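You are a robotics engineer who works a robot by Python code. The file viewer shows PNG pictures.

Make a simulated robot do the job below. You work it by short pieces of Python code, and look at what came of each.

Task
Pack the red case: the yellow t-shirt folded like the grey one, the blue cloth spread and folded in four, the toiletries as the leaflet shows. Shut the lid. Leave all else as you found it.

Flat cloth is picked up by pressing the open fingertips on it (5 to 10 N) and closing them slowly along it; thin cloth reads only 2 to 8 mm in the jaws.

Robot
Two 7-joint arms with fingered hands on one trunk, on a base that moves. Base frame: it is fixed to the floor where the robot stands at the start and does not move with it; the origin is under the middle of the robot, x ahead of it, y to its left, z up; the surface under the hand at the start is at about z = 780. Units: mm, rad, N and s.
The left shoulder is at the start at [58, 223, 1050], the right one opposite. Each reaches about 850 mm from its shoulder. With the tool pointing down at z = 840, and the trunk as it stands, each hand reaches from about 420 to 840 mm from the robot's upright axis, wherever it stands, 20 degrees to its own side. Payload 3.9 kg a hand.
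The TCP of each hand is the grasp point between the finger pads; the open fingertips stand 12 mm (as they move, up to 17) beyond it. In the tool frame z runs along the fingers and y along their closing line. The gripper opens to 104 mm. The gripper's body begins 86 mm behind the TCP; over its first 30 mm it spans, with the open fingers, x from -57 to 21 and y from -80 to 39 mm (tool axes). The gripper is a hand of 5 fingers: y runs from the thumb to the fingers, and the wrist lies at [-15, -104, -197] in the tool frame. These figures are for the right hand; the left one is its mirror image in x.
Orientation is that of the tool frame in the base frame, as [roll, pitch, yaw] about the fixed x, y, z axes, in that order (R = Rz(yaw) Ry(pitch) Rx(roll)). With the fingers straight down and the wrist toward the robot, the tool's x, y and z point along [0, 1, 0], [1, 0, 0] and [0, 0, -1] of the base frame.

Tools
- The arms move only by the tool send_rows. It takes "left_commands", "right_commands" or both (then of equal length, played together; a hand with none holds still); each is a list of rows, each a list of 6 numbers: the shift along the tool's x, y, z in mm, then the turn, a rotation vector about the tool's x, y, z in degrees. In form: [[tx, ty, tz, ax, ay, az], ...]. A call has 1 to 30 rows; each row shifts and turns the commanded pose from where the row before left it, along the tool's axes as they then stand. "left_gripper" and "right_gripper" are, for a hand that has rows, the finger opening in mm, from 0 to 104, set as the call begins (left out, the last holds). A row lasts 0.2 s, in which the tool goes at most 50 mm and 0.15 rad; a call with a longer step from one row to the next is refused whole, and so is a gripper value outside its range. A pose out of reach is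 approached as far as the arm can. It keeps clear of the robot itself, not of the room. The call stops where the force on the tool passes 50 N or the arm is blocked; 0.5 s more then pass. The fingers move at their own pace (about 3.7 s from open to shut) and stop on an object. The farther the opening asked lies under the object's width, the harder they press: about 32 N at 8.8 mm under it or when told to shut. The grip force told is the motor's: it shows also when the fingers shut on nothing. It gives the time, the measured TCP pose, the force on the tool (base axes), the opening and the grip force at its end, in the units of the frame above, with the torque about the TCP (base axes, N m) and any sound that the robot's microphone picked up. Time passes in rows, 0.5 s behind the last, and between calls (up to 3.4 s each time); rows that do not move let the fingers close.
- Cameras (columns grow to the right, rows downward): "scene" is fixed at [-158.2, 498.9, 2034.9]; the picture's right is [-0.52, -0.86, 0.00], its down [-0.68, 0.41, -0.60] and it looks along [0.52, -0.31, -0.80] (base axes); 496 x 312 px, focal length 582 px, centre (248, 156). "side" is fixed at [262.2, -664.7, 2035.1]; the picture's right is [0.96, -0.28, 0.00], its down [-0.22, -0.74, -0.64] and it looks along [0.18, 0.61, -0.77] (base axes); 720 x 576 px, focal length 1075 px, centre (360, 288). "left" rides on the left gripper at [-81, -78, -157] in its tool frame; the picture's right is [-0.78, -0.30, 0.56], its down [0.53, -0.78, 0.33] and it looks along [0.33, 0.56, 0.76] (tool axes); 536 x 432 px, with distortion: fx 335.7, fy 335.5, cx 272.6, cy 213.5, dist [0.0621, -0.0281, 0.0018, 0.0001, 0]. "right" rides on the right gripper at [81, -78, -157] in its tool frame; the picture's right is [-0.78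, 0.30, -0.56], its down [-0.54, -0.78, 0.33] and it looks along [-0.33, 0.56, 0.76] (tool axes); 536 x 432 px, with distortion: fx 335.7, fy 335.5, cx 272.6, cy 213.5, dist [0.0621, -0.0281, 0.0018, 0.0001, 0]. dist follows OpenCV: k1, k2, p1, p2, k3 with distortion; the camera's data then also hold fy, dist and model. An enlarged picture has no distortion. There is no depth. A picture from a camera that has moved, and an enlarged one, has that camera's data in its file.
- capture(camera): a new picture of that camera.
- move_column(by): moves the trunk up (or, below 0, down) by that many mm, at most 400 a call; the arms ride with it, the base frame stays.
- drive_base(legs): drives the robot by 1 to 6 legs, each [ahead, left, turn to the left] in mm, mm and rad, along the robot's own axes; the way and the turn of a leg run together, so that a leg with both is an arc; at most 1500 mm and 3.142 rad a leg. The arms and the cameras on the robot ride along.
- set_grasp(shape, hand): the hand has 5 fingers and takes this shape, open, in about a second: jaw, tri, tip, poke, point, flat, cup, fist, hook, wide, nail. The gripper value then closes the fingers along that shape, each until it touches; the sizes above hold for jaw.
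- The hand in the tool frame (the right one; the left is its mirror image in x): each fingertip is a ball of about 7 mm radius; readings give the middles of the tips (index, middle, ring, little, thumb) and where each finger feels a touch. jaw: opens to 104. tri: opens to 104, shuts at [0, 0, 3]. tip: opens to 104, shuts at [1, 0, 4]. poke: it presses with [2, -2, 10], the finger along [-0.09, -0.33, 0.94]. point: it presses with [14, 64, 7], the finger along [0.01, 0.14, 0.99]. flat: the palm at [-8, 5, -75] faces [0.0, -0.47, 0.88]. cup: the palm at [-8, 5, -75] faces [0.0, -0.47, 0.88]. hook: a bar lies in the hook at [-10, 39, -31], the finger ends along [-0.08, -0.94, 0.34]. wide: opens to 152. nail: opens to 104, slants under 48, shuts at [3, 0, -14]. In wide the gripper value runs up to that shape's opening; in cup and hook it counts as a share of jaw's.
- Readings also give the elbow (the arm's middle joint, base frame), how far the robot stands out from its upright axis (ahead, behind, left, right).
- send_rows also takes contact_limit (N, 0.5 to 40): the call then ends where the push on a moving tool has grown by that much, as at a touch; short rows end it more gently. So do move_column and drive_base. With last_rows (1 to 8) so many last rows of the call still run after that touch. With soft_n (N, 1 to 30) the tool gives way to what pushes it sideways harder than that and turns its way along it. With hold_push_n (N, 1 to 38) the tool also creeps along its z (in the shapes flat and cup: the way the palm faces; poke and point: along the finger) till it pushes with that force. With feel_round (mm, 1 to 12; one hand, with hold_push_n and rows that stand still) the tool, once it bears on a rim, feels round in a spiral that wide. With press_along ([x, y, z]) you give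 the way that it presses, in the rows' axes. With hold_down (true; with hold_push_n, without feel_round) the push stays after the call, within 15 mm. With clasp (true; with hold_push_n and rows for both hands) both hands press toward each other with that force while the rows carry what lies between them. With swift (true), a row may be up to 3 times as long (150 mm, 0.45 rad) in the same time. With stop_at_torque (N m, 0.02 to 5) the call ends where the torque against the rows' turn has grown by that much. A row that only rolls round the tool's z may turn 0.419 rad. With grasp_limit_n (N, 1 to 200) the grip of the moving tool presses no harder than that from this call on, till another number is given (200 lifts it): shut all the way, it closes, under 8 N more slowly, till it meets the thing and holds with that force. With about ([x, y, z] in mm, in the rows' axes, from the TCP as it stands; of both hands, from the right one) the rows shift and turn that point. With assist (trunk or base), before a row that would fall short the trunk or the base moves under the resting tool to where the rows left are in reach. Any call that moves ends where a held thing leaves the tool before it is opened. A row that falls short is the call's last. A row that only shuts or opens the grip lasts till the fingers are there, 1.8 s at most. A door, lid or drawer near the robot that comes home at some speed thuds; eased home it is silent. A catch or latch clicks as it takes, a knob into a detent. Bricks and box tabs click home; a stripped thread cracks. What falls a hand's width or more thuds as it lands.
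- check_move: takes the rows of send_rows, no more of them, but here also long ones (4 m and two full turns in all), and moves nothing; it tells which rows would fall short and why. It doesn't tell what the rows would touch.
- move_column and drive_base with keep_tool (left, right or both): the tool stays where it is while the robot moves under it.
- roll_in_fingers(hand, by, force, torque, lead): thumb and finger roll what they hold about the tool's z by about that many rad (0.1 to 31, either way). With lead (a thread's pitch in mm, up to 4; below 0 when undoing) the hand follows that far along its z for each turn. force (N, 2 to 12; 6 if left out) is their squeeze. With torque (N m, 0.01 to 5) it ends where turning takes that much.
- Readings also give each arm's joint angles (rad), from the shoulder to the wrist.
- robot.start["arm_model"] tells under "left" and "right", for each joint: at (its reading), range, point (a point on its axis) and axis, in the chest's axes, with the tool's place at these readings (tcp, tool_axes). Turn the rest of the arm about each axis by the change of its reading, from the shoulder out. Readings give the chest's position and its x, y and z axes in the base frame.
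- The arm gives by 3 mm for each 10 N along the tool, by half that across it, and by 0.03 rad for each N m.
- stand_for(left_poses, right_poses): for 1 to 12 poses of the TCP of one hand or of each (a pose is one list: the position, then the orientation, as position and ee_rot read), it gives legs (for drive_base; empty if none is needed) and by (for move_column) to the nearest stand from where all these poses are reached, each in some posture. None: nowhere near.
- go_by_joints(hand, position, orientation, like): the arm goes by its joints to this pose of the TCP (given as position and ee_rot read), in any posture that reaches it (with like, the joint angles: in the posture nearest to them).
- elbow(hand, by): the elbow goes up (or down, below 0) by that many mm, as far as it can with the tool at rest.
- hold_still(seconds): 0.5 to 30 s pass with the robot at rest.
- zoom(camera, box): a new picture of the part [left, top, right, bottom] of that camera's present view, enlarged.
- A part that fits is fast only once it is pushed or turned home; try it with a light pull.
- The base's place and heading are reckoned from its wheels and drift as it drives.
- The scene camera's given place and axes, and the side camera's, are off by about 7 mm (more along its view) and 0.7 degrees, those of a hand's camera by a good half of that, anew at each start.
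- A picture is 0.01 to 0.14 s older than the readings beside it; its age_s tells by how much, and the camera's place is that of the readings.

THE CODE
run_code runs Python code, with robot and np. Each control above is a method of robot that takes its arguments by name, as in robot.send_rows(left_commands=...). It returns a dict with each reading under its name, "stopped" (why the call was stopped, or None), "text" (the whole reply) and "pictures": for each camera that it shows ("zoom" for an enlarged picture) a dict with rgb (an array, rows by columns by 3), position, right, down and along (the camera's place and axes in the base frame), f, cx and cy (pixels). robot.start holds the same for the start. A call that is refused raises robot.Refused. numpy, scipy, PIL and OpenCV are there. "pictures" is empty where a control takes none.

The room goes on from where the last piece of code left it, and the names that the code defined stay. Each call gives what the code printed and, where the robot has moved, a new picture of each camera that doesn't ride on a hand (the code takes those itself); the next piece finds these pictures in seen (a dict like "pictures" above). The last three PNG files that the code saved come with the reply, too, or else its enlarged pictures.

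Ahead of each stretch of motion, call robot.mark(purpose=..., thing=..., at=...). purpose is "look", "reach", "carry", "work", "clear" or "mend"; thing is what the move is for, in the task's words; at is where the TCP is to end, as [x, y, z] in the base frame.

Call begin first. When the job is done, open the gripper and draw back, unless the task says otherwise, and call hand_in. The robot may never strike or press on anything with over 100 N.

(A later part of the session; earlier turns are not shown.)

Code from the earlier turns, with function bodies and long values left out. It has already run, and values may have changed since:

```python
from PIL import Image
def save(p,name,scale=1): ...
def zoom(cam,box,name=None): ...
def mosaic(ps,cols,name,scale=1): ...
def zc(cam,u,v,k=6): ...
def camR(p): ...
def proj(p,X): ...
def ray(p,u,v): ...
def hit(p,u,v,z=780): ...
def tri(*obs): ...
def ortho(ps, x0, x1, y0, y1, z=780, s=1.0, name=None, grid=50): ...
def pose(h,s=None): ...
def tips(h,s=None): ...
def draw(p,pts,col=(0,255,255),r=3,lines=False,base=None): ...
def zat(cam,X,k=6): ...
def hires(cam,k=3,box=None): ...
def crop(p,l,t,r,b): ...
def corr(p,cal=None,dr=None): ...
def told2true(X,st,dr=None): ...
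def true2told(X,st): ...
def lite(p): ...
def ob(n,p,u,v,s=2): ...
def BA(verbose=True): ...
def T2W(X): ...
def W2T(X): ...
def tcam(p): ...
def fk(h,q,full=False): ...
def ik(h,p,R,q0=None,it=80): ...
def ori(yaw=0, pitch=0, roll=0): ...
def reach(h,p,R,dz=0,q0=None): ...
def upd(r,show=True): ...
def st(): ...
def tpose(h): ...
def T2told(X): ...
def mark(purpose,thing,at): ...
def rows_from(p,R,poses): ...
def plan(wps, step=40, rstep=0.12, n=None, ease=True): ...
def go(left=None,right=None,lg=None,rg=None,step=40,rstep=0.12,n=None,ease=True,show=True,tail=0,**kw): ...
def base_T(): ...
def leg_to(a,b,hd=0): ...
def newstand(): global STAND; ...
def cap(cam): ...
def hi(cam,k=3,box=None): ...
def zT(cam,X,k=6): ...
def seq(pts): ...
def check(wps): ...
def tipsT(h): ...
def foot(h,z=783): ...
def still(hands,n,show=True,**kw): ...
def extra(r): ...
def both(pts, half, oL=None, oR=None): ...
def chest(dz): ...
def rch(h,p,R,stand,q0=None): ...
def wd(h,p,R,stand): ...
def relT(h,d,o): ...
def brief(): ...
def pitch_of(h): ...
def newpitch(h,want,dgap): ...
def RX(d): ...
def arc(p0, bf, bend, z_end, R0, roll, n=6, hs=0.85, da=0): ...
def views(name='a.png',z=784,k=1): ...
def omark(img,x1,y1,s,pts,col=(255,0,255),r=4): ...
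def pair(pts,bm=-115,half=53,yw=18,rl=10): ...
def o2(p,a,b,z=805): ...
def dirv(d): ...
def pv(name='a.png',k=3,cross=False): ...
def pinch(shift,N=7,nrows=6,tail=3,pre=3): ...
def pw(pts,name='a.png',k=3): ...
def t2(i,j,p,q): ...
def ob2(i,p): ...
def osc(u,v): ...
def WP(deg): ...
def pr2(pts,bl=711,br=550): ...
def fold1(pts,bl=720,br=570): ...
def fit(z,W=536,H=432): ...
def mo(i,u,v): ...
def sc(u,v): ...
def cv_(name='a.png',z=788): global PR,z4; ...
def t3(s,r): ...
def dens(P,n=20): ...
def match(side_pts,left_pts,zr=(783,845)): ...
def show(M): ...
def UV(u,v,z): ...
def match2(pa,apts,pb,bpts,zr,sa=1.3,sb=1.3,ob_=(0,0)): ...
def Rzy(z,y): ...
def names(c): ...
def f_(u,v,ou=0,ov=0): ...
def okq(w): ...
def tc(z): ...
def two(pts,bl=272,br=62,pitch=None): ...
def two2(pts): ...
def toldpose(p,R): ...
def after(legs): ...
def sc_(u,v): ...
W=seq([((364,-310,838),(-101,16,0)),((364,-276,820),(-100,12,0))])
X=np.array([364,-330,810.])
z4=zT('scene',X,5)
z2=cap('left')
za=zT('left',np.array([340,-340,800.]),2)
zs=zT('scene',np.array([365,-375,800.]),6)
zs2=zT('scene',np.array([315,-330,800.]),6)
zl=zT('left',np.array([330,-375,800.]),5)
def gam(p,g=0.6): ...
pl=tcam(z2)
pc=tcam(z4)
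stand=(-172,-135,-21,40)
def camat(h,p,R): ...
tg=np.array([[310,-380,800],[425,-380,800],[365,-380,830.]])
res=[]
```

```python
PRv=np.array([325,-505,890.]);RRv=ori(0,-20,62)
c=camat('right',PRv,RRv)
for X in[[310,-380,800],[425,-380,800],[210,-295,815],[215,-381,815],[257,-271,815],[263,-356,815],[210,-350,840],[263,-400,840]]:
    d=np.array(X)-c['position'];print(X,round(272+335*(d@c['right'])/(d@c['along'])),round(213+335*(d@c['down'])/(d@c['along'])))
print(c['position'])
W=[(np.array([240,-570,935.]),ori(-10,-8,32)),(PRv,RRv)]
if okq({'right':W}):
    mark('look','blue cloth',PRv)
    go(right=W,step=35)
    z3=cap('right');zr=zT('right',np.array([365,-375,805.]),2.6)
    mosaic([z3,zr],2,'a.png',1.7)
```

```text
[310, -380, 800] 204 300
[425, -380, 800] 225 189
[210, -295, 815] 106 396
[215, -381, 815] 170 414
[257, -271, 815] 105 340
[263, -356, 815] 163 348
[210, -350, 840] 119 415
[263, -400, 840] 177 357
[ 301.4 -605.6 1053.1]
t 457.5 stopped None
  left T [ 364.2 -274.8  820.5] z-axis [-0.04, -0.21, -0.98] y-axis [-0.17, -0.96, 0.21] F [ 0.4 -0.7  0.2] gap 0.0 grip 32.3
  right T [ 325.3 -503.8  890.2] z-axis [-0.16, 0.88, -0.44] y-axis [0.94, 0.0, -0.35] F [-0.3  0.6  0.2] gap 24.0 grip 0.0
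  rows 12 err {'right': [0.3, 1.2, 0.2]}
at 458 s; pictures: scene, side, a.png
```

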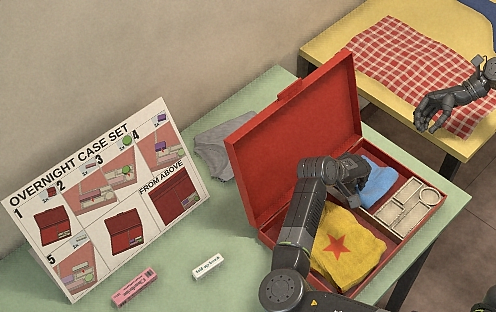

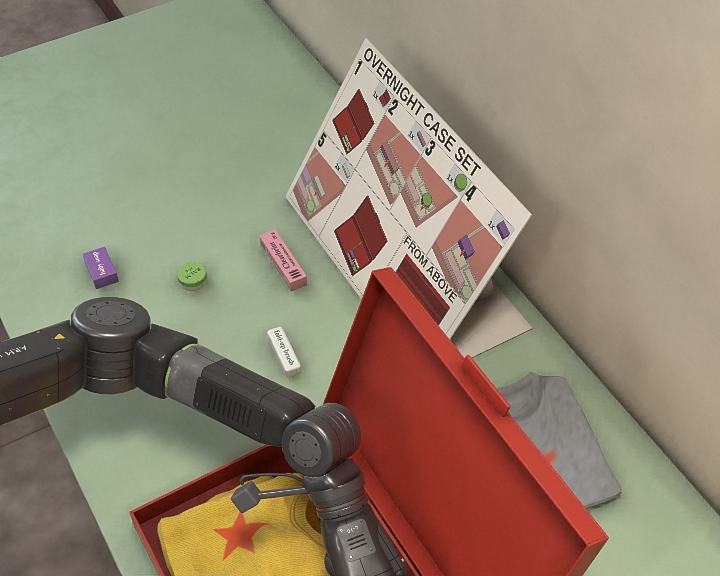

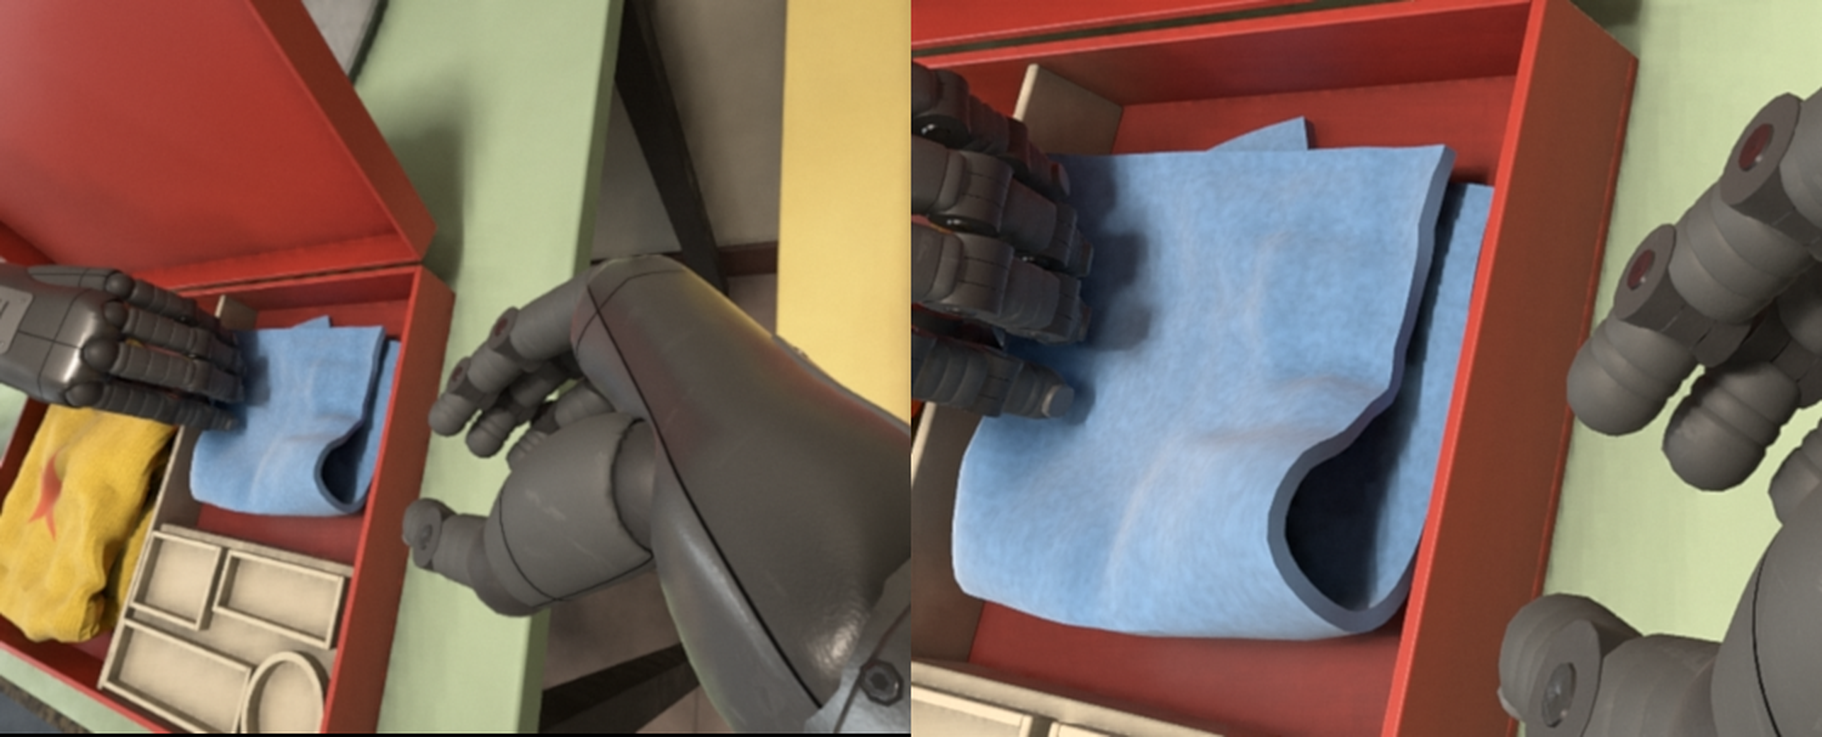

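```python
pr=tcam(zr);print('lower corner',hit(pr,(1305-911)/1.7,120/1.7,789),'upper',hit(pr,(1448-911)/1.7,146/1.7,797),hit(pr,(1490-911)/1.7,186/1.7,790))
W=seq([((364,-295,875),(-97,22,-3)),((364,-345,918),(-94,34,-7)),((364,-392,912),(-92,40,-9))])
W2=seq([((364,-380,885),(-92,40,-9)),((364,-292,828),(-94,38,-6))])
r=check({'left':W+W2})
if 'every row' in r['text']:
    mark('mend','blue cloth',(364,-292,828))
    go(left=W,step=20,tail=1)
    X=np.array([364,-400,840.])
    zr=zT('right',X,2);z4=zT('scene',X,5);z2=cap('left')
    mosaic([zr,z4,z2],2,'a.png',1.6)
```

```text
lower corner [ 437.2 -322.8  789. ] upper [ 421.9 -380.9  797. ] [ 413.8 -389.9  790. ]
every row is in reach
t 460.1 stopped None
  left T [ 363.3 -392.6  911.5] z-axis [-0.18, -0.63, -0.76] y-axis [-0.03, -0.77, 0.64] F [ 0.3 -0.8 -0.1] gap 0.0 grip 31.6
  right T [ 325.4 -504.5  890. ] z-axis [-0.16, 0.88, -0.44] y-axis [0.94, -0.0, -0.35] F [-0.6  0.3  0.1] gap 24.0 grip 0.1
  rows 12 err {'left': [-0.7, -0.6, -0.5]}
at 460 s; pictures: scene, side, a.png
```

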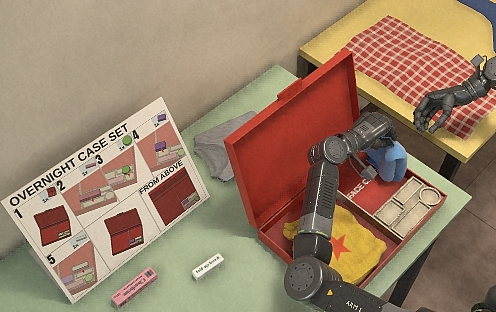

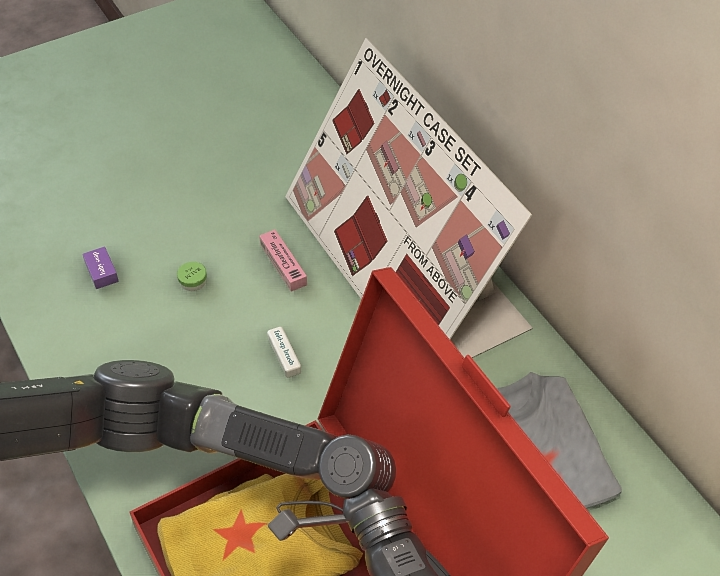

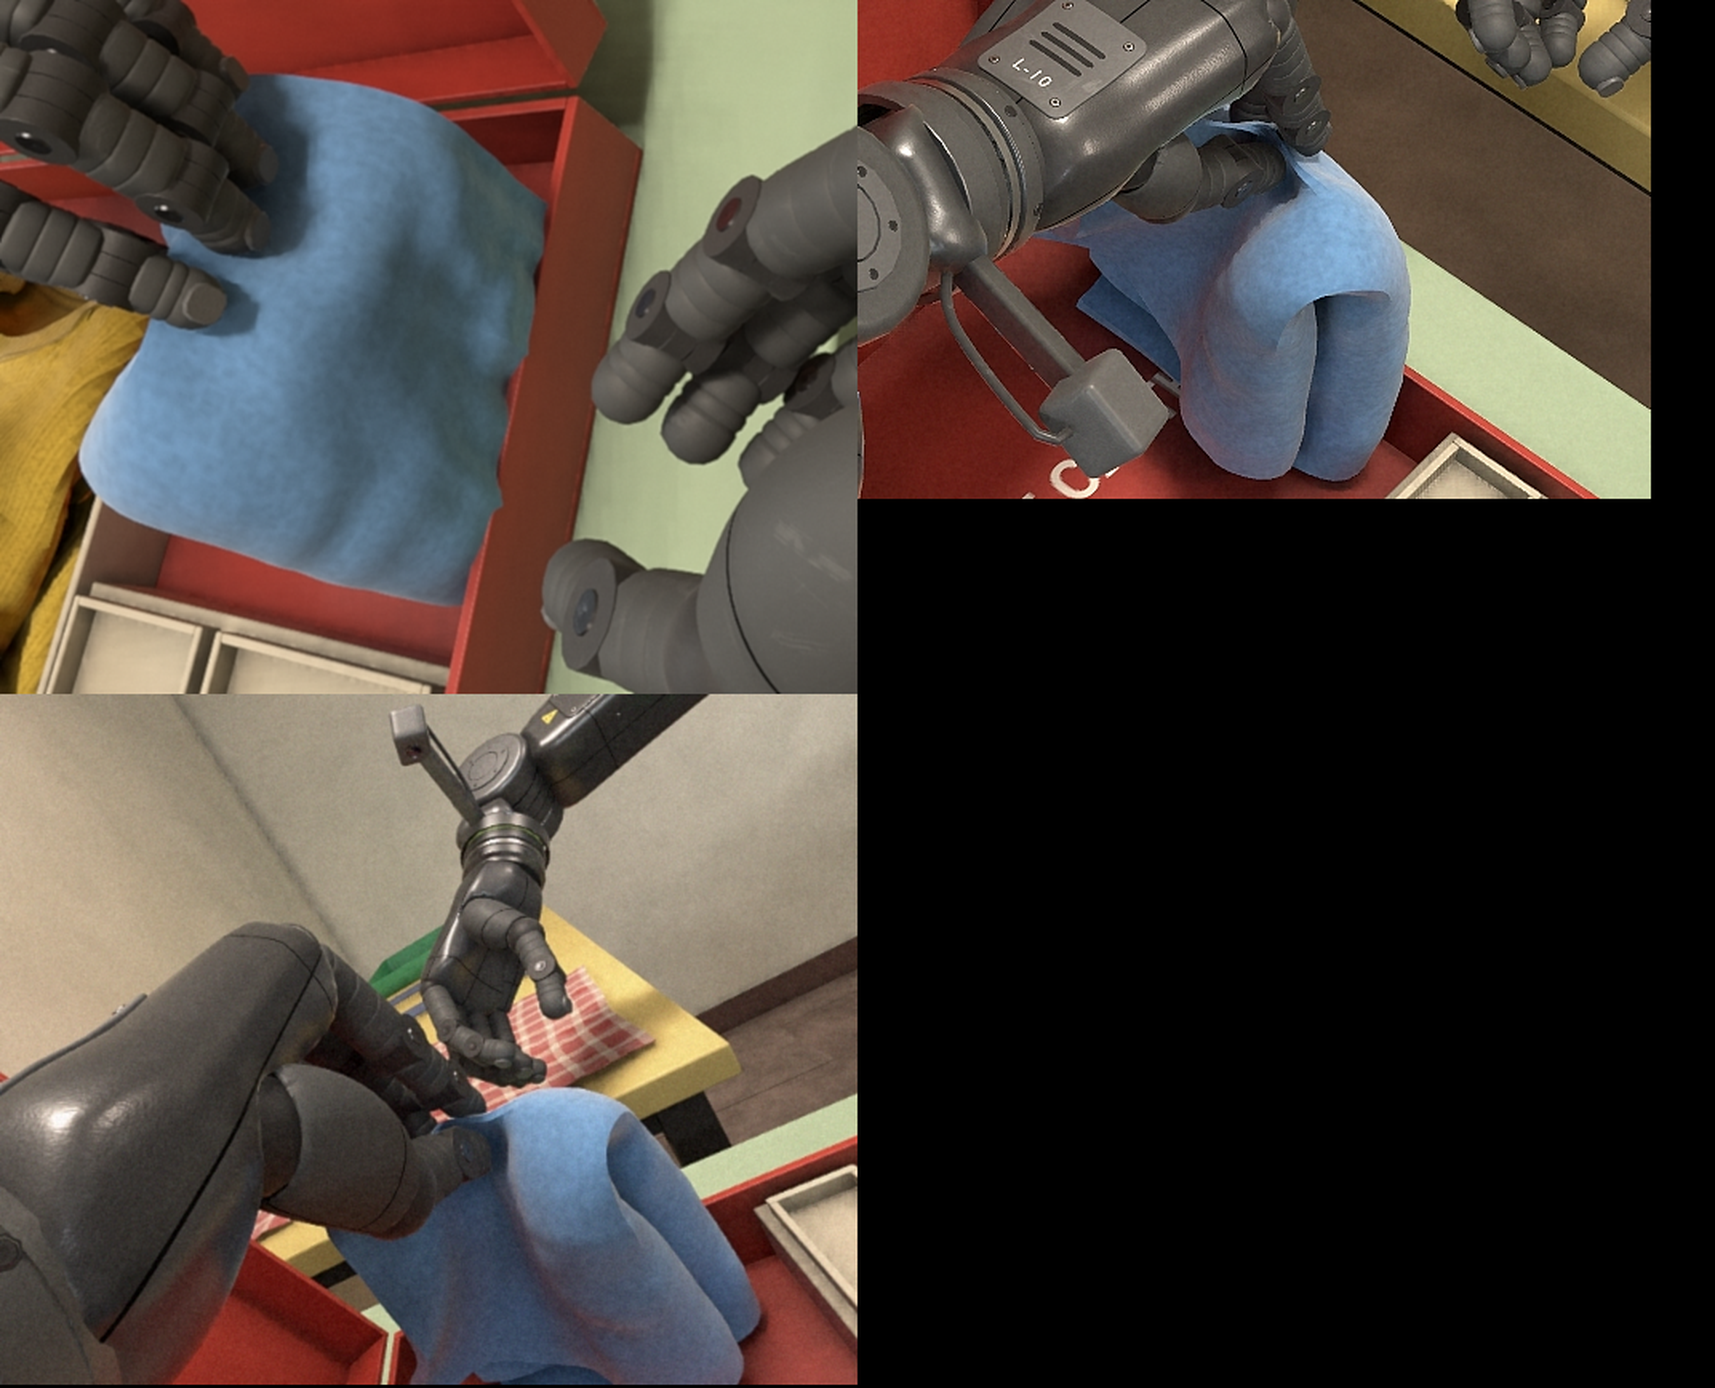

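```python
za=zT('scene',np.array([400,-365,820.]),6);zb=zT('left',np.array([400,-365,830.]),2.5);zc_=zT('left',np.array([350,-365,830.]),2.2)
mosaic([gam(za,.7),gam(zb,.7),gam(zc_,.7)],2,'a.png',1.8)
```

```text
at 460 s; pictures: a.png
```

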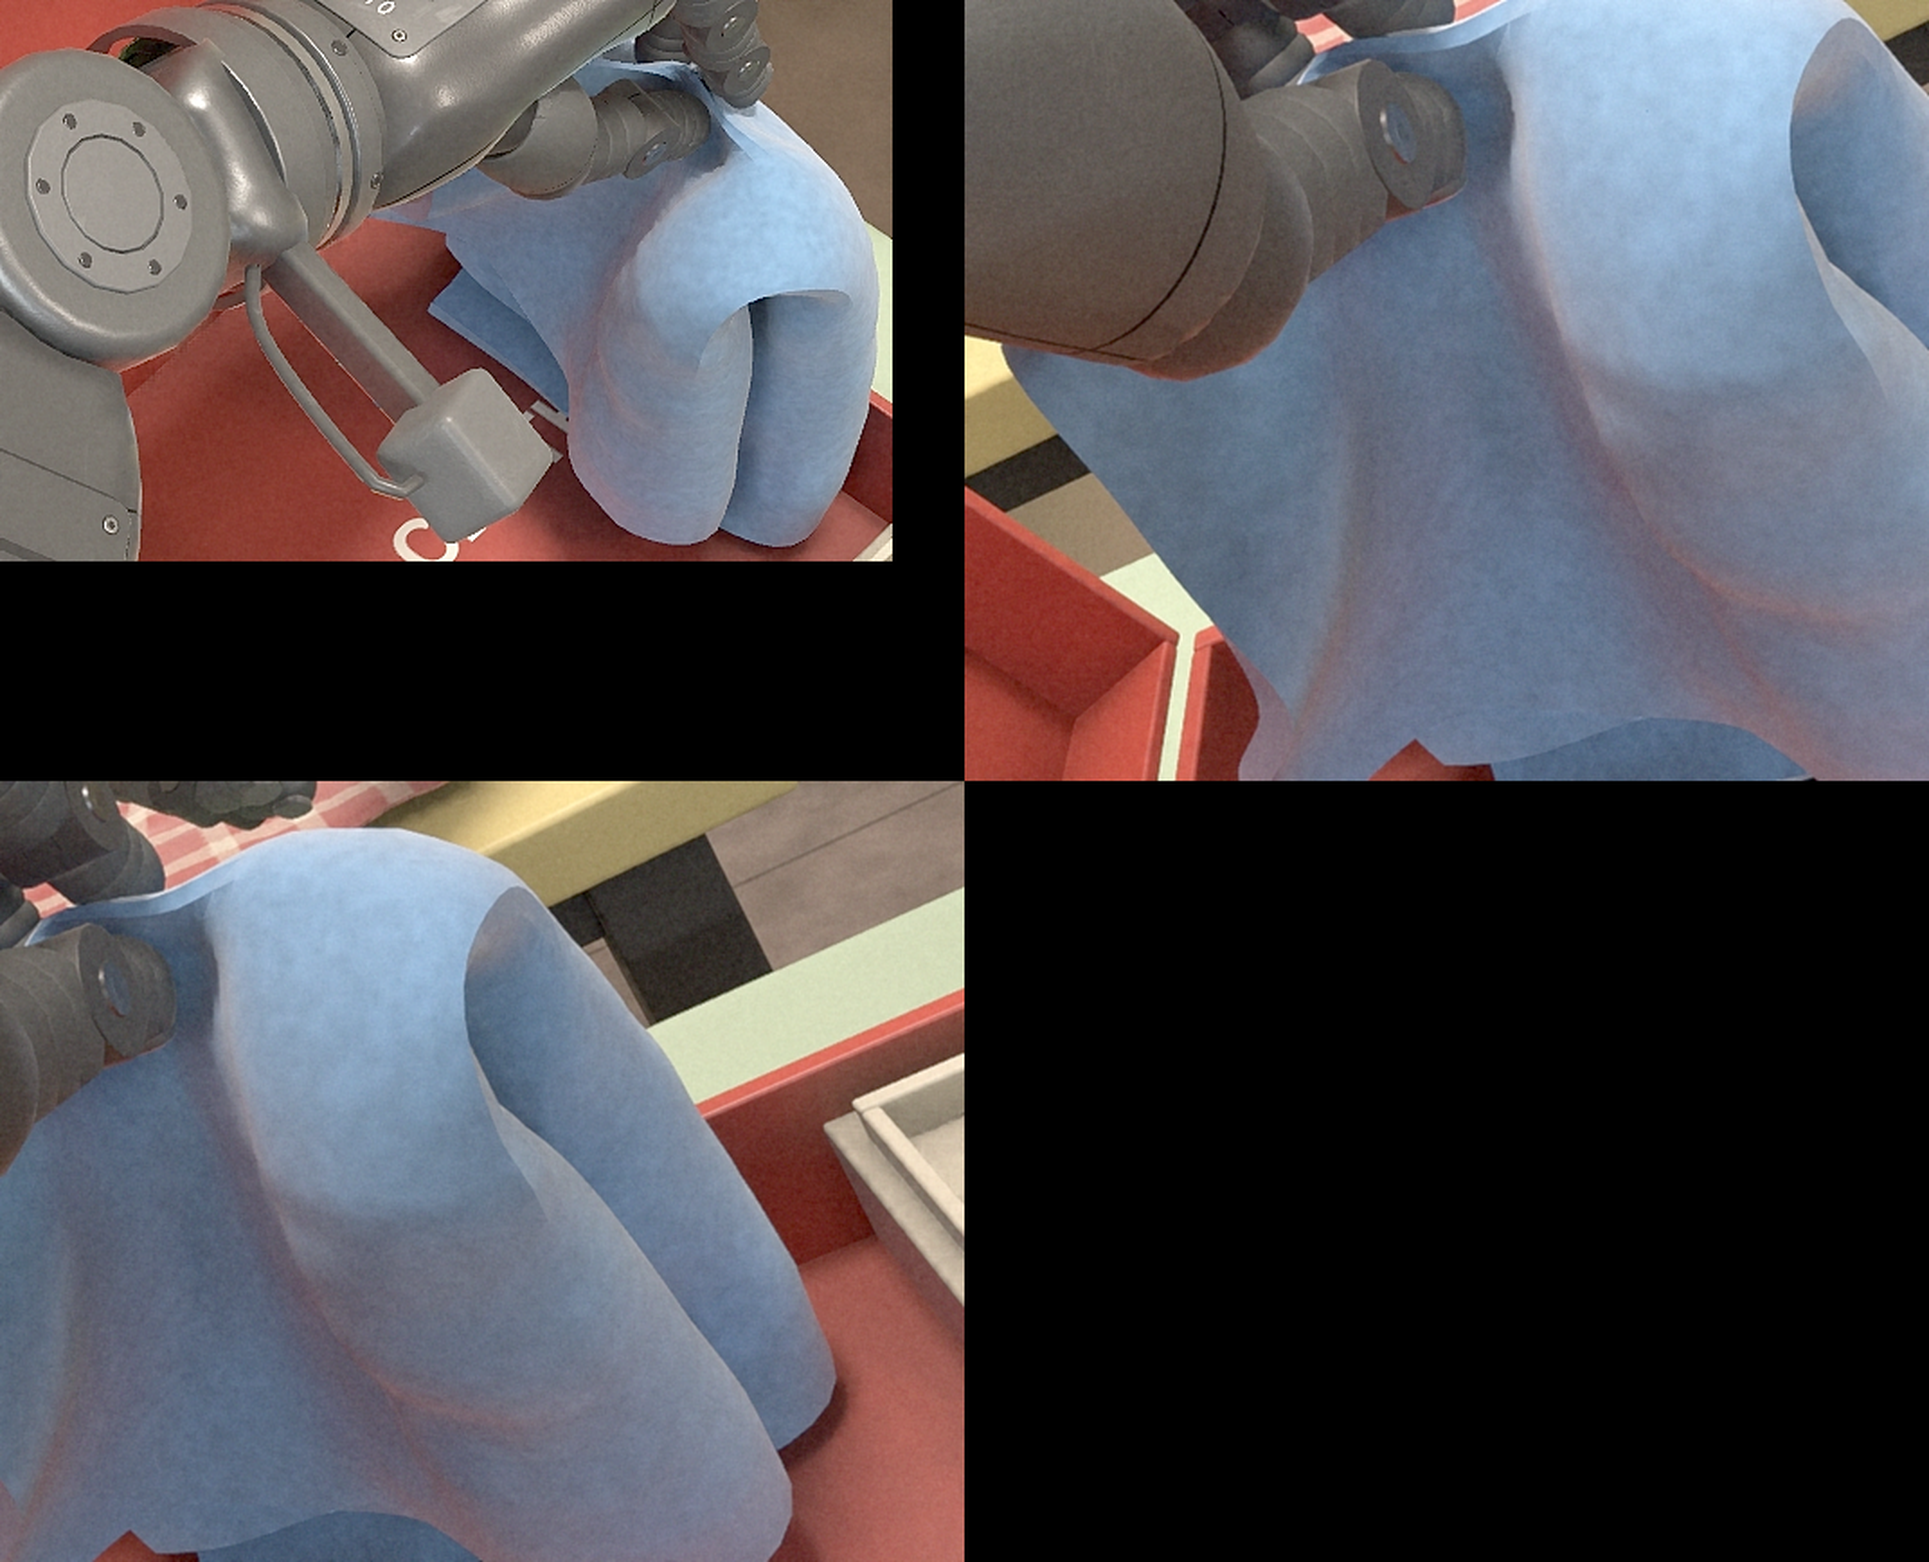

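```python
pc=tcam(za);pb=tcam(zb);pd=tcam(zc_);pl=tcam(z2);pr=tcam(zr)
def g_(u,v,ou=0,ov=0,s=1.8): return ((u-ou)/s,(v-ov)/s)
for z in(786,800,815): print('low corner',hit(pc,*g_(429,312),z),proj(pb,hit(pc,*g_(429,312),z))*1.8+[965,0])
print('notch',tri((pc,*g_(446,234)),(pb,*g_(1415,740,965))))
print('tube bottom half',tri((pc,*g_(715,535)),(pd,*g_(790,1510,0,781))))
print('tube top half',tri((pc,*g_(800,542)),(pd,*g_(835,1385,0,781))))
for z in(830,850): print('outer corner',hit(pc,*g_(375,215),z),proj(pb,hit(pc,*g_(375,215),z))*1.8+[965,0])
for z in(820,835): print('top outer corner',hit(pr,545/1.6,205/1.6,z))
HL=hi('left',2);Image.fromarray(gam(HL,.7)[500:,300:]).resize((1544,728),Image.LANCZOS).save('a.png')
```

```text
low corner [ 409.2 -378.8  786. ] [1537.   921.3]
low corner [ 404.2 -368.7  800. ] [1529.   918.2]
low corner [ 398.8 -358.   815. ] [1519.   914.4]
notch (array([ 401.3, -364.6,  837.7]), array([1.7, 1.7]))
tube bottom half (array([ 319.9, -380.1,  777.3]), array([0.4, 0.4]))
tube top half (array([ 304. , -393.7,  778.3]), array([0.5, 0.5]))
outer corner [ 421.3 -361.4  830. ] [1300.1  876.5]
outer corner [ 413.8 -346.8  850. ] [1262.   866.6]
top outer corner [ 412.6 -416.8  820. ]
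top outer corner [ 405.5 -429.1  835. ]
at 460 s; pictures: a.png
```

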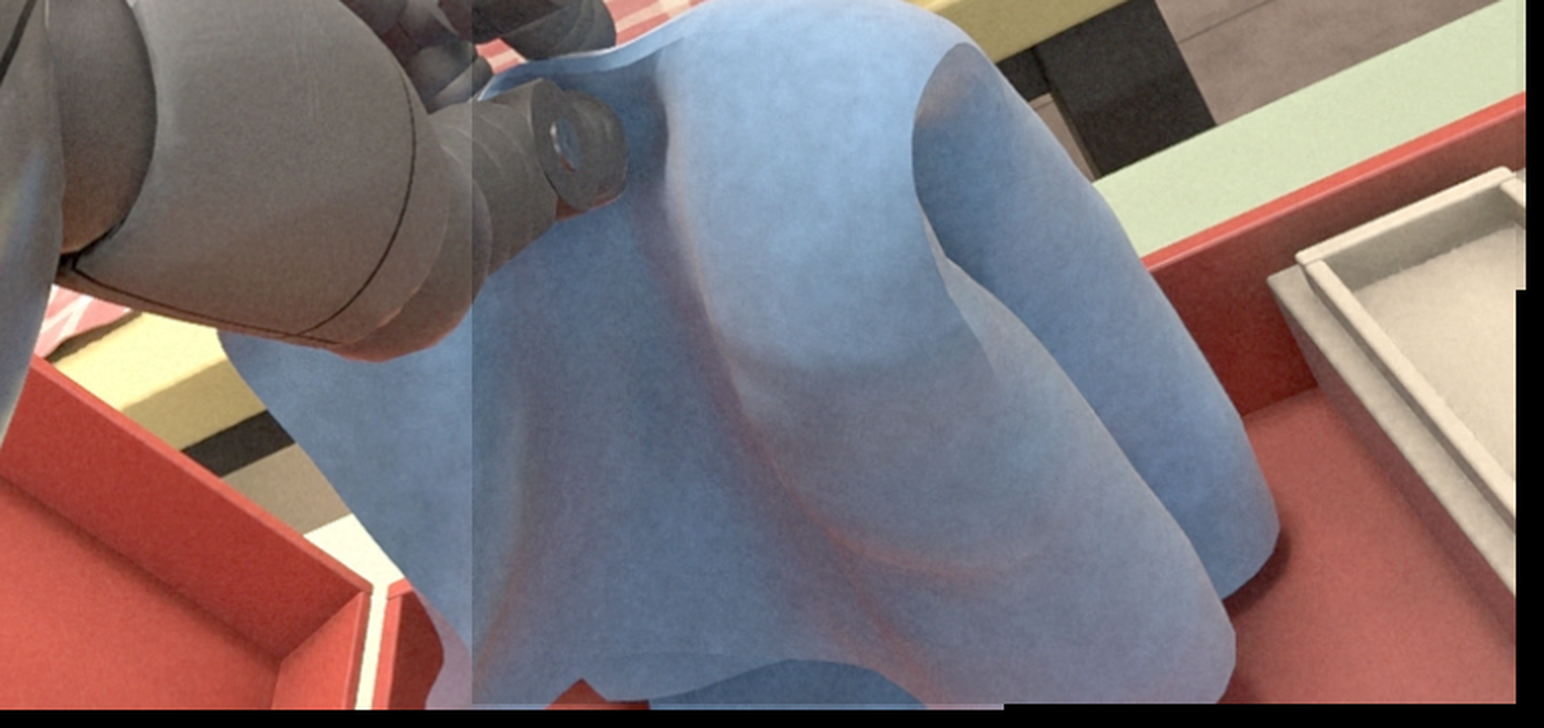

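```python
o=(-92,38,-9)
Lw=seq([((364,-412,952),o),((364,-478,955),o),((364,-495,910),o),((364,-474,870),o),((364,-425,855),o),((364,-375,848),o)])
Rv2=np.array([315,-615,915.])
Rw=[(np.array([320,-560,905.]),RRv)]+[(Rv2,RRv)]*4+[(np.array([320,-570,900.]),RRv)]
print([wd('left',p,R,stand) for p,R in Lw])
r=check({'left':Lw,'right':Rw})
if 'every row' in r['text']:
    mark('mend','blue cloth',(364,-375,848))
    go(left=Lw,right=Rw,step=20,tail=1)
    X=np.array([364,-420,825.])
    zr=zT('right',X,2.6);z4=zT('scene',X,5);z2=cap('left')
    mosaic([zr,z4,z2],2,'a.png',1.7)
```

```text
[543, 578, 594, 589, 567, 546]
right hand would fall short: row 2, 3, 4, 5, 6 (row 2: joint 7 at its end (1 is at the shoulder); short by 45.0 mm and 0.0 rad; another posture of the arm reaches the last pose; with assist the robot looks for a place from which the rows are in reach)
at 460 s; pictures: scene, side
```

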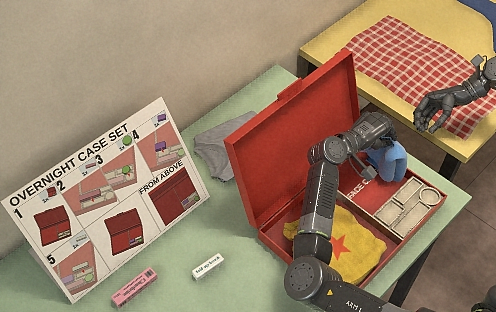

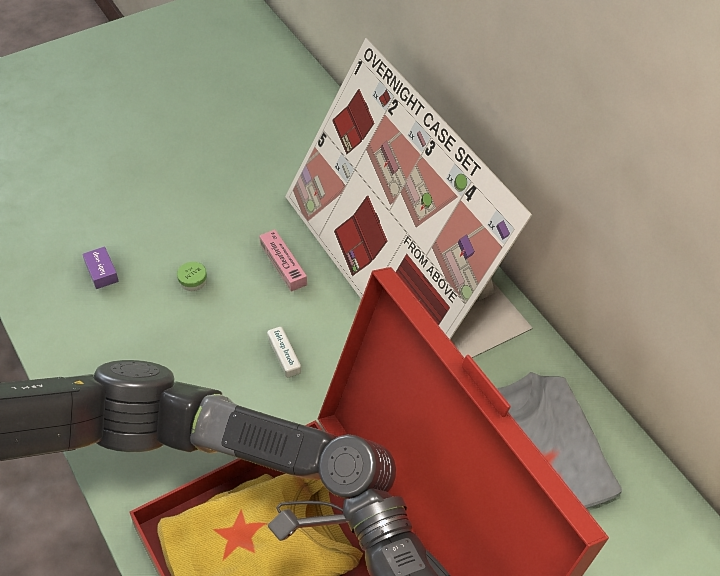

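```python
RRv2=ori(-14,-20,56)
Rw=[(np.array([315,-555,900.]),ori(-7,-20,59))]+[(np.array([300,-610,905.]),RRv2)]*4+[(np.array([310,-565,895.]),ori(-7,-20,59))]
r=check({'left':Lw,'right':Rw})
if 'every row' in r['text']:
    mark('mend','blue cloth',(364,-375,848))
    go(left=Lw,right=Rw,step=20,tail=1)
    X=np.array([364,-420,825.])
    zr=zT('right',X,2.6);z4=zT('scene',X,5);z2=cap('left')
    mosaic([zr,z4,z2],2,'a.png',1.7)
```

```text
every row is in reach
t 464.7 stopped None
  left T [ 364.2 -374.9  847.2] z-axis [-0.18, -0.61, -0.78] y-axis [-0.03, -0.78, 0.62] F [ 0.3 -1.1  0.4] gap 0.0 grip 32.2
  right T [ 310.3 -565.5  894.5] z-axis [-0.07, 0.87, -0.49] y-axis [0.93, -0.12, -0.34] F [-0.1  0.4  0.5] gap 24.0 grip 0.1
  rows 19 err {'left': [0.2, 0.1, -0.8], 'right': [0.3, -0.5, -0.5]}
at 465 s; pictures: scene, side, a.png
```

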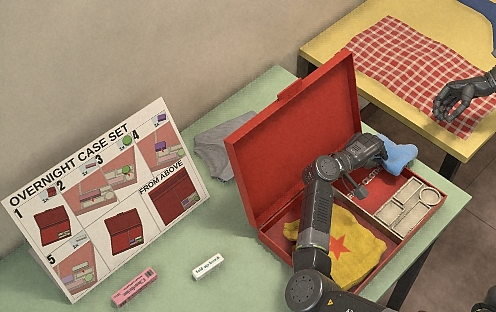

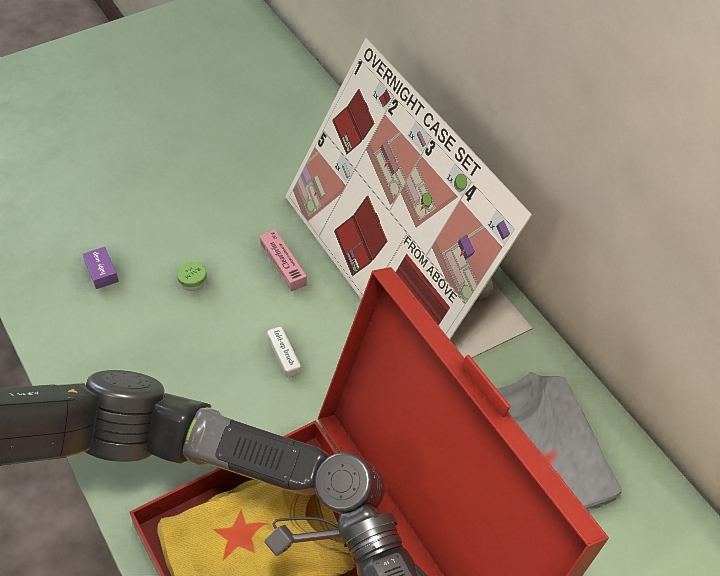

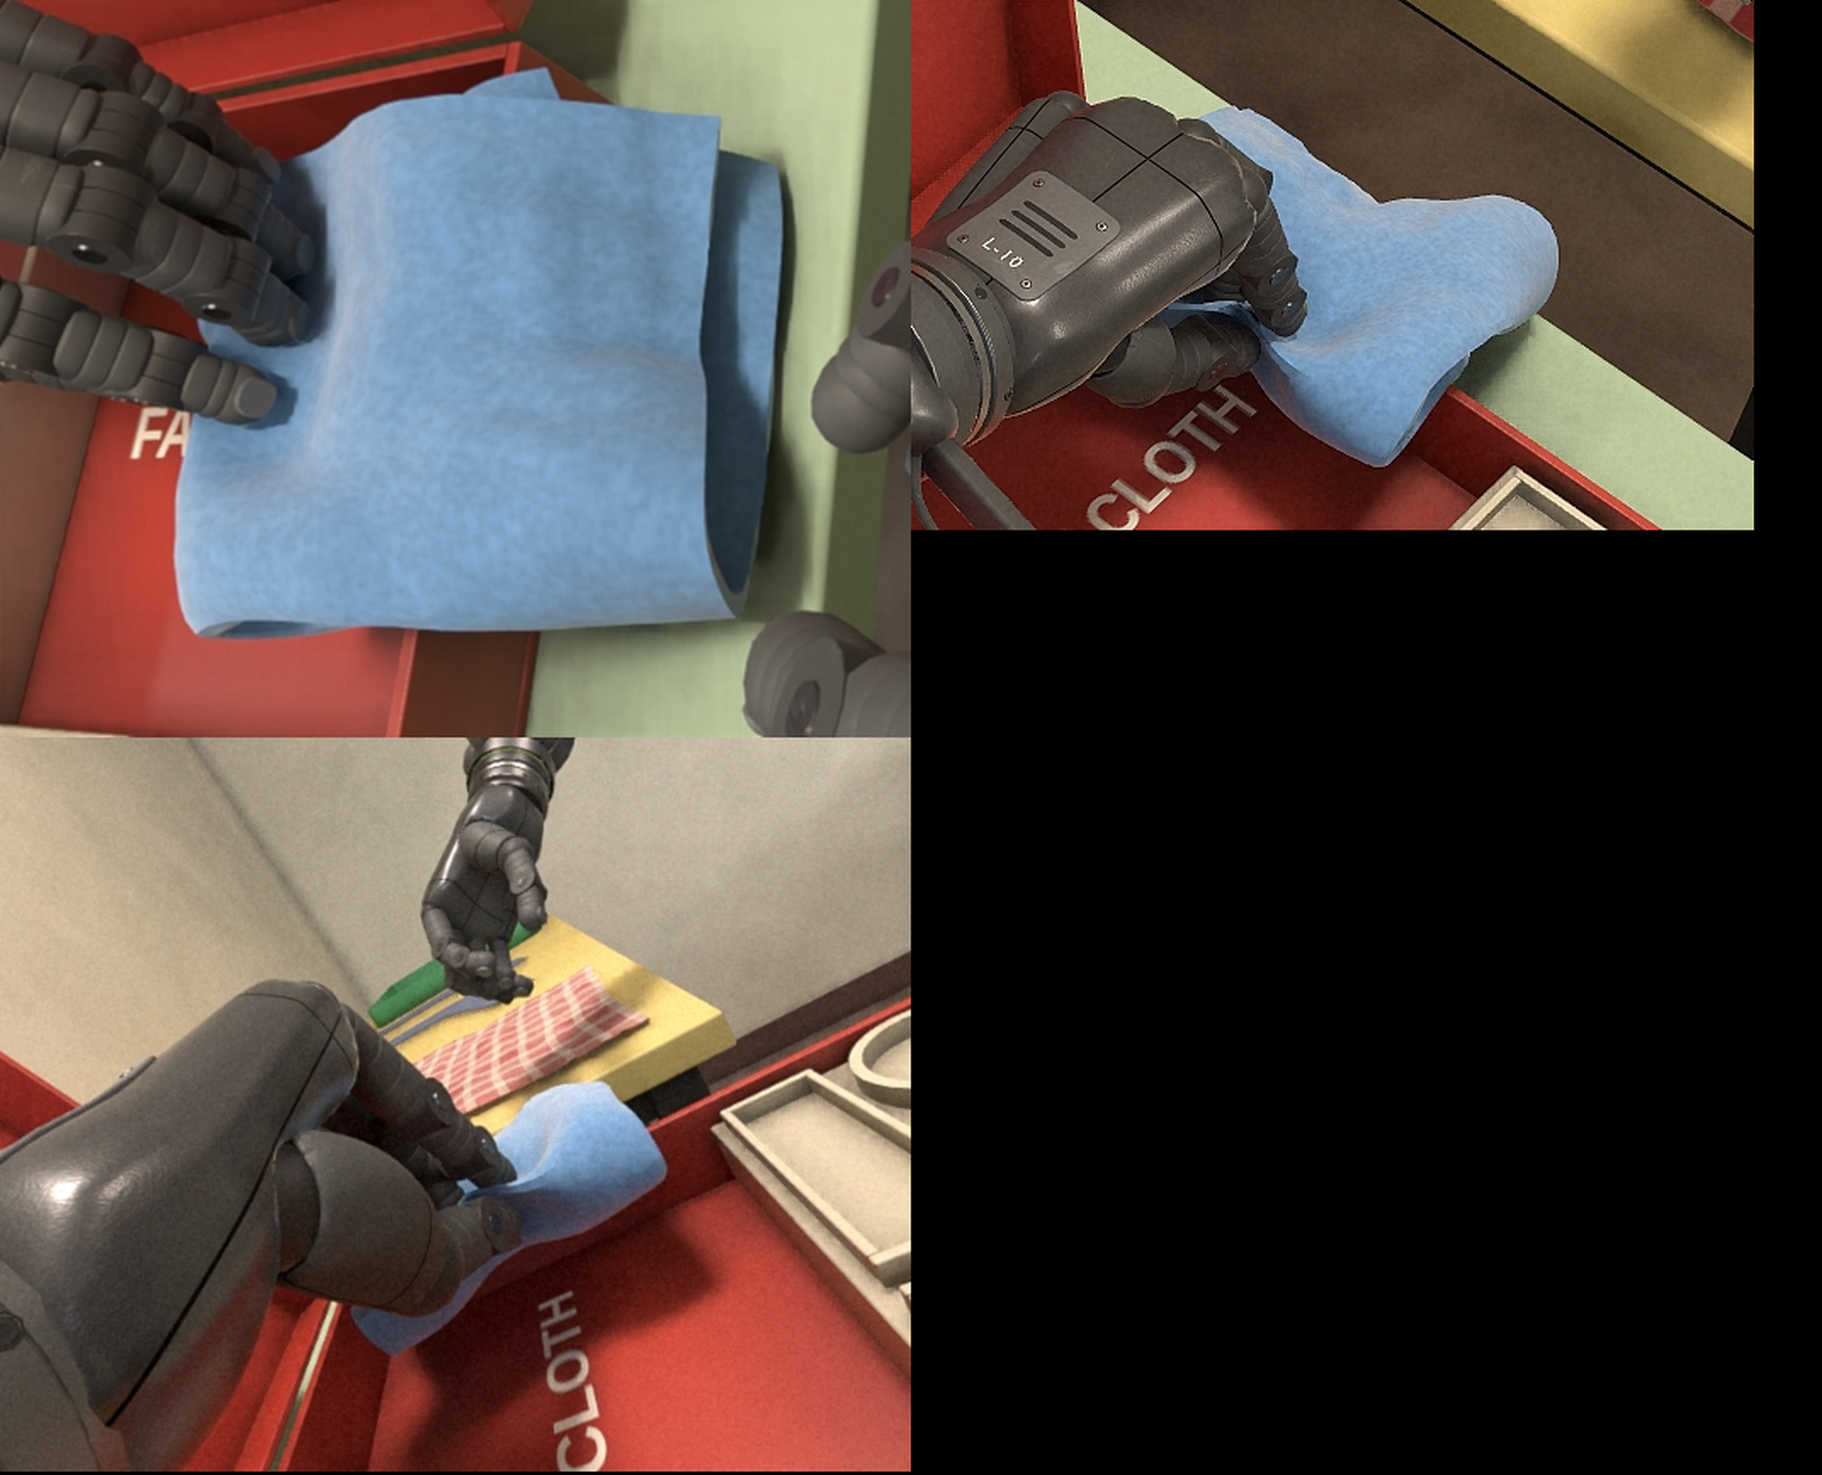

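```python
pr=tcam(zr)
for z in(795,810,825): print('A',hit(pr,547/1.7,70/1.7,z),'top outer',hit(pr,720/1.7,118/1.7,z),'top inner',hit(pr,778/1.7,165/1.7,z))
go(left=seq([((364,-338,838),(-92,42,-9))]),step=12,tail=1)
X=np.array([364,-395,825.])
zr=zT('right',X,2.8);z4=zT('scene',X,6);z2=zT('left',X+[0,30,-10],1.6)
mosaic([zr,z4,z2],2,'a.png',1.7)
```

```text
A [ 454.5 -408.7  795. ] top outer [ 430.2 -465.1  795. ] top inner [ 415.  -482.5  795. ]
A [ 444.5 -422.7  810. ] top outer [ 421.6 -475.9  810. ] top inner [ 407.2 -492.4  810. ]
A [ 434.5 -436.7  825. ] top outer [ 412.9 -486.7  825. ] top inner [ 399.5 -502.2  825. ]
t 466.3 stopped None
  left T [ 363.7 -338.1  838.6] z-axis [-0.18, -0.65, -0.74] y-axis [-0.02, -0.75, 0.66] F [ 0.5 -0.9  0.3] gap 0.0 grip 31.8
  right T [ 310.1 -565.6  894.7] z-axis [-0.07, 0.87, -0.49] y-axis [0.93, -0.12, -0.34] F [-0.1  0.4  0.5] gap 24.0 grip 0.0
  rows 7 err {'left': [-0.3, -0.1, 0.6]}
at 467 s; pictures: scene, side, a.png
```

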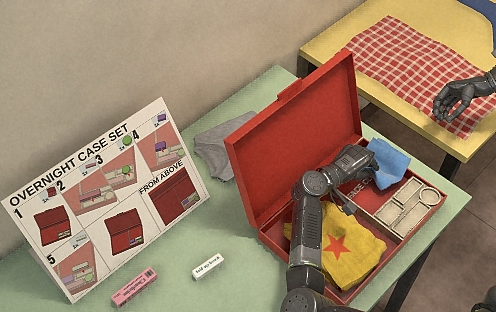

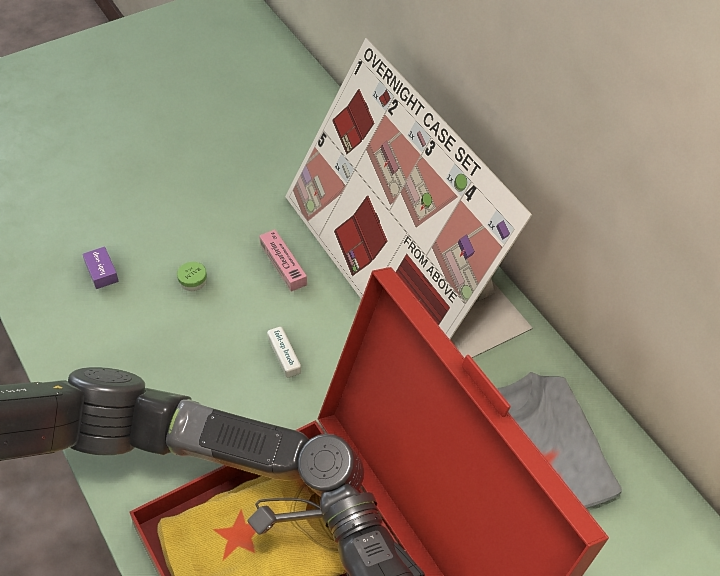

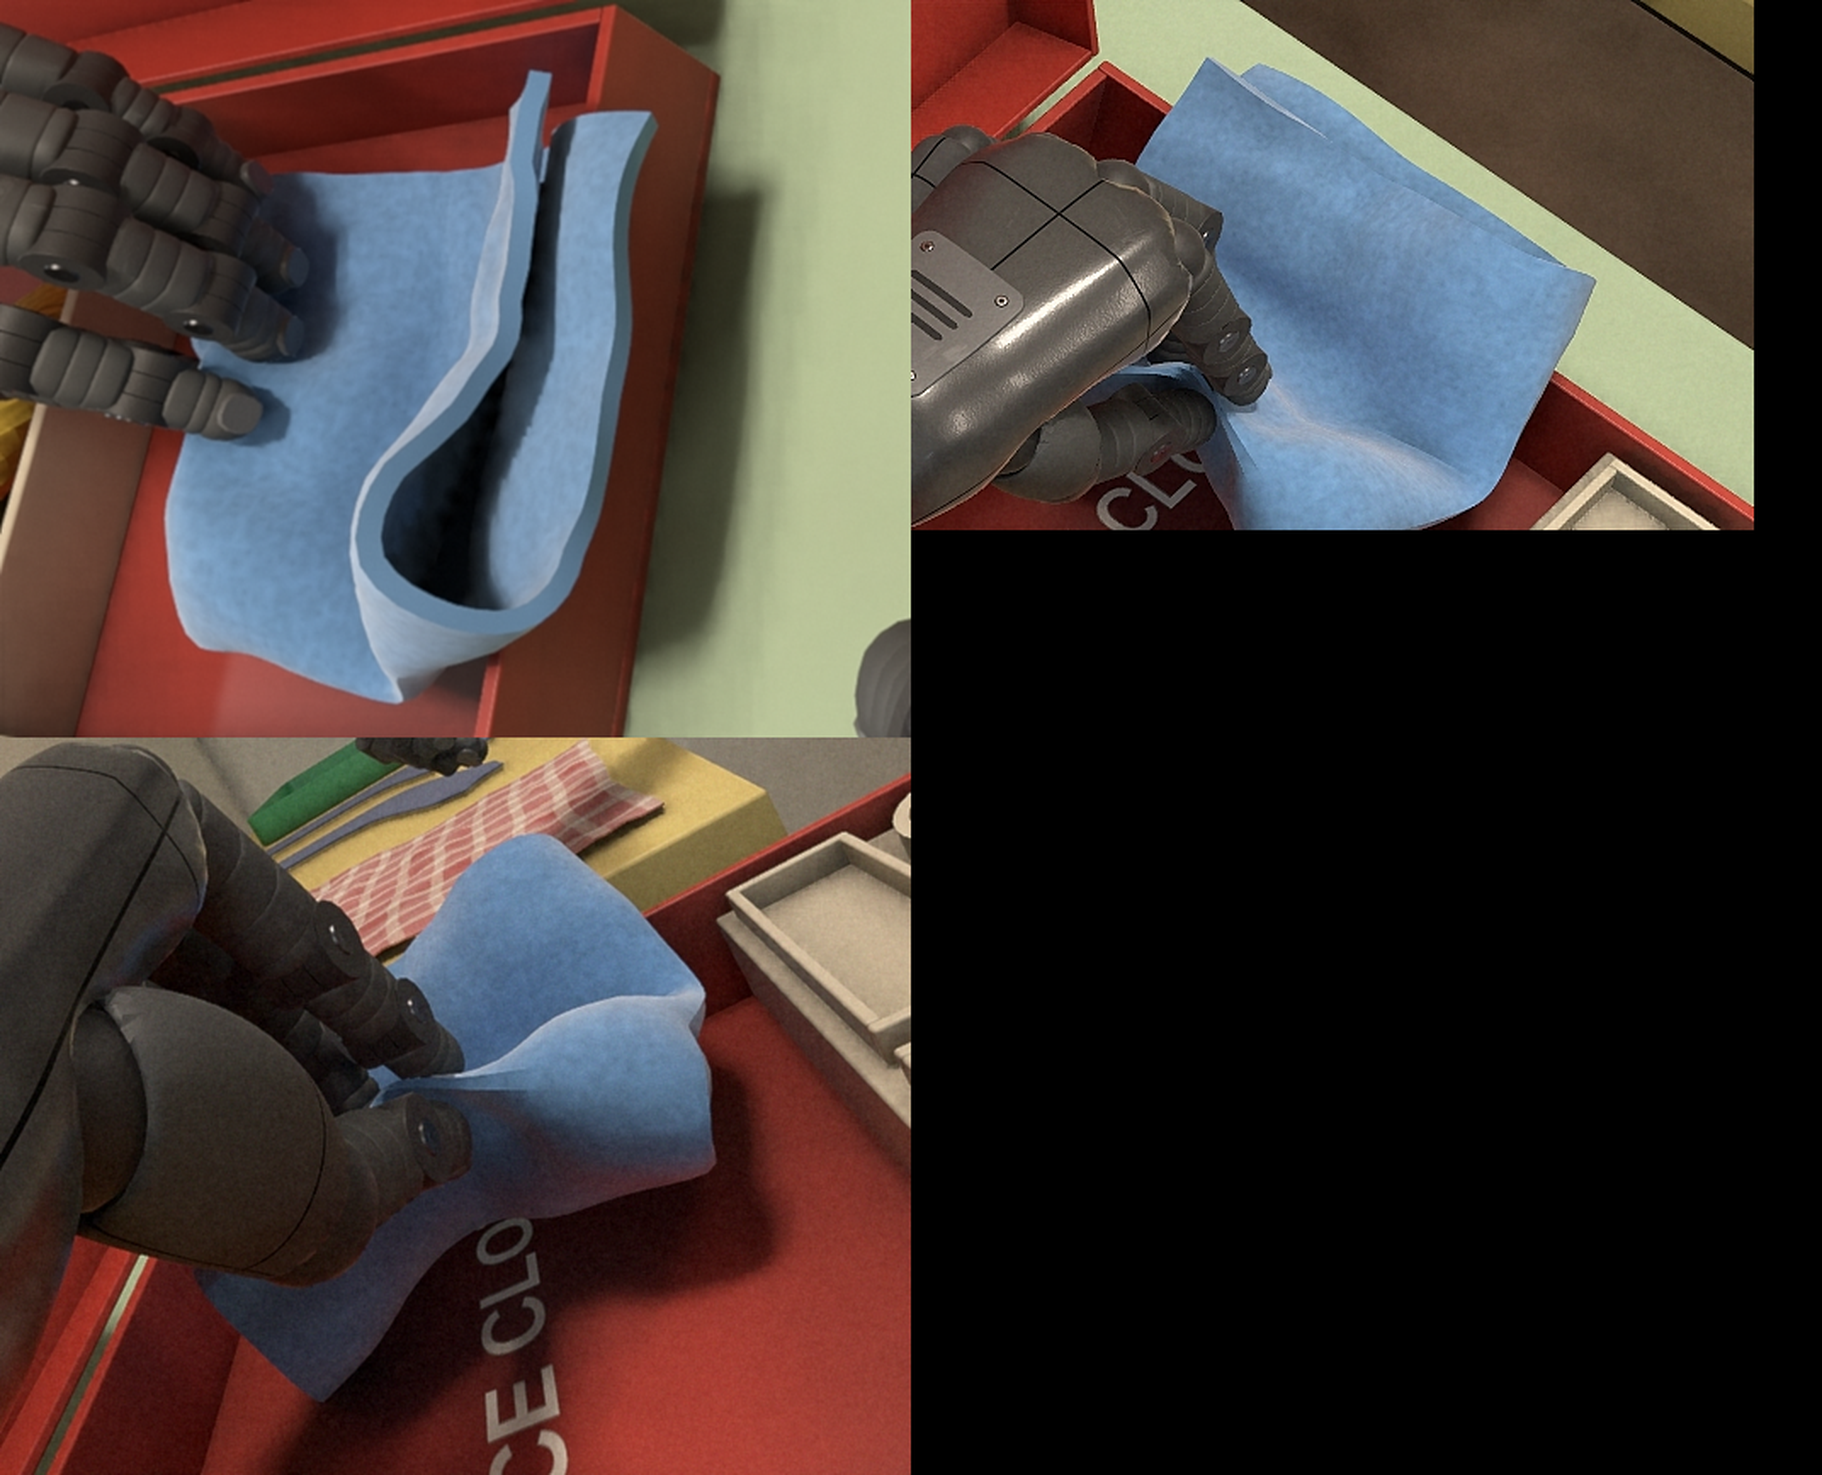

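```python
Lw=seq([((364,-318,824),(-93,36,-7)),((364,-292,813),(-94,27,-5))])
Rw=[(np.array([318,-535,892.]),ori(-3,-20,61)),(PRv,RRv)]
if okq({'left':Lw,'right':Rw}):
    go(left=Lw,right=Rw,step=12,tail=1)
    X=np.array([364,-365,805.])
    zr=zT('right',X,2.6);z4=zT('scene',X,5);z2=zT('left',X+[0,40,-10],1.6)
    mosaic([zr,z4,z2],2,'a.png',1.7)
```

```text
t 468.7 stopped None
  left T [ 364.2 -291.8  813.8] z-axis [-0.12, -0.45, -0.88] y-axis [-0.06, -0.88, 0.46] F [ 0.9 -1.2  1.4] gap 0.0 grip 32.4
  right T [ 324.8 -504.1  890.2] z-axis [-0.16, 0.88, -0.45] y-axis [0.94, -0.0, -0.34] F [-0.2  0.5  0.3] gap 24.0 grip 0.0
  rows 9 err {'left': [0.2, 0.2, 0.8], 'right': [-0.2, 0.9, 0.2]}
at 469 s; pictures: scene, side, a.png
```

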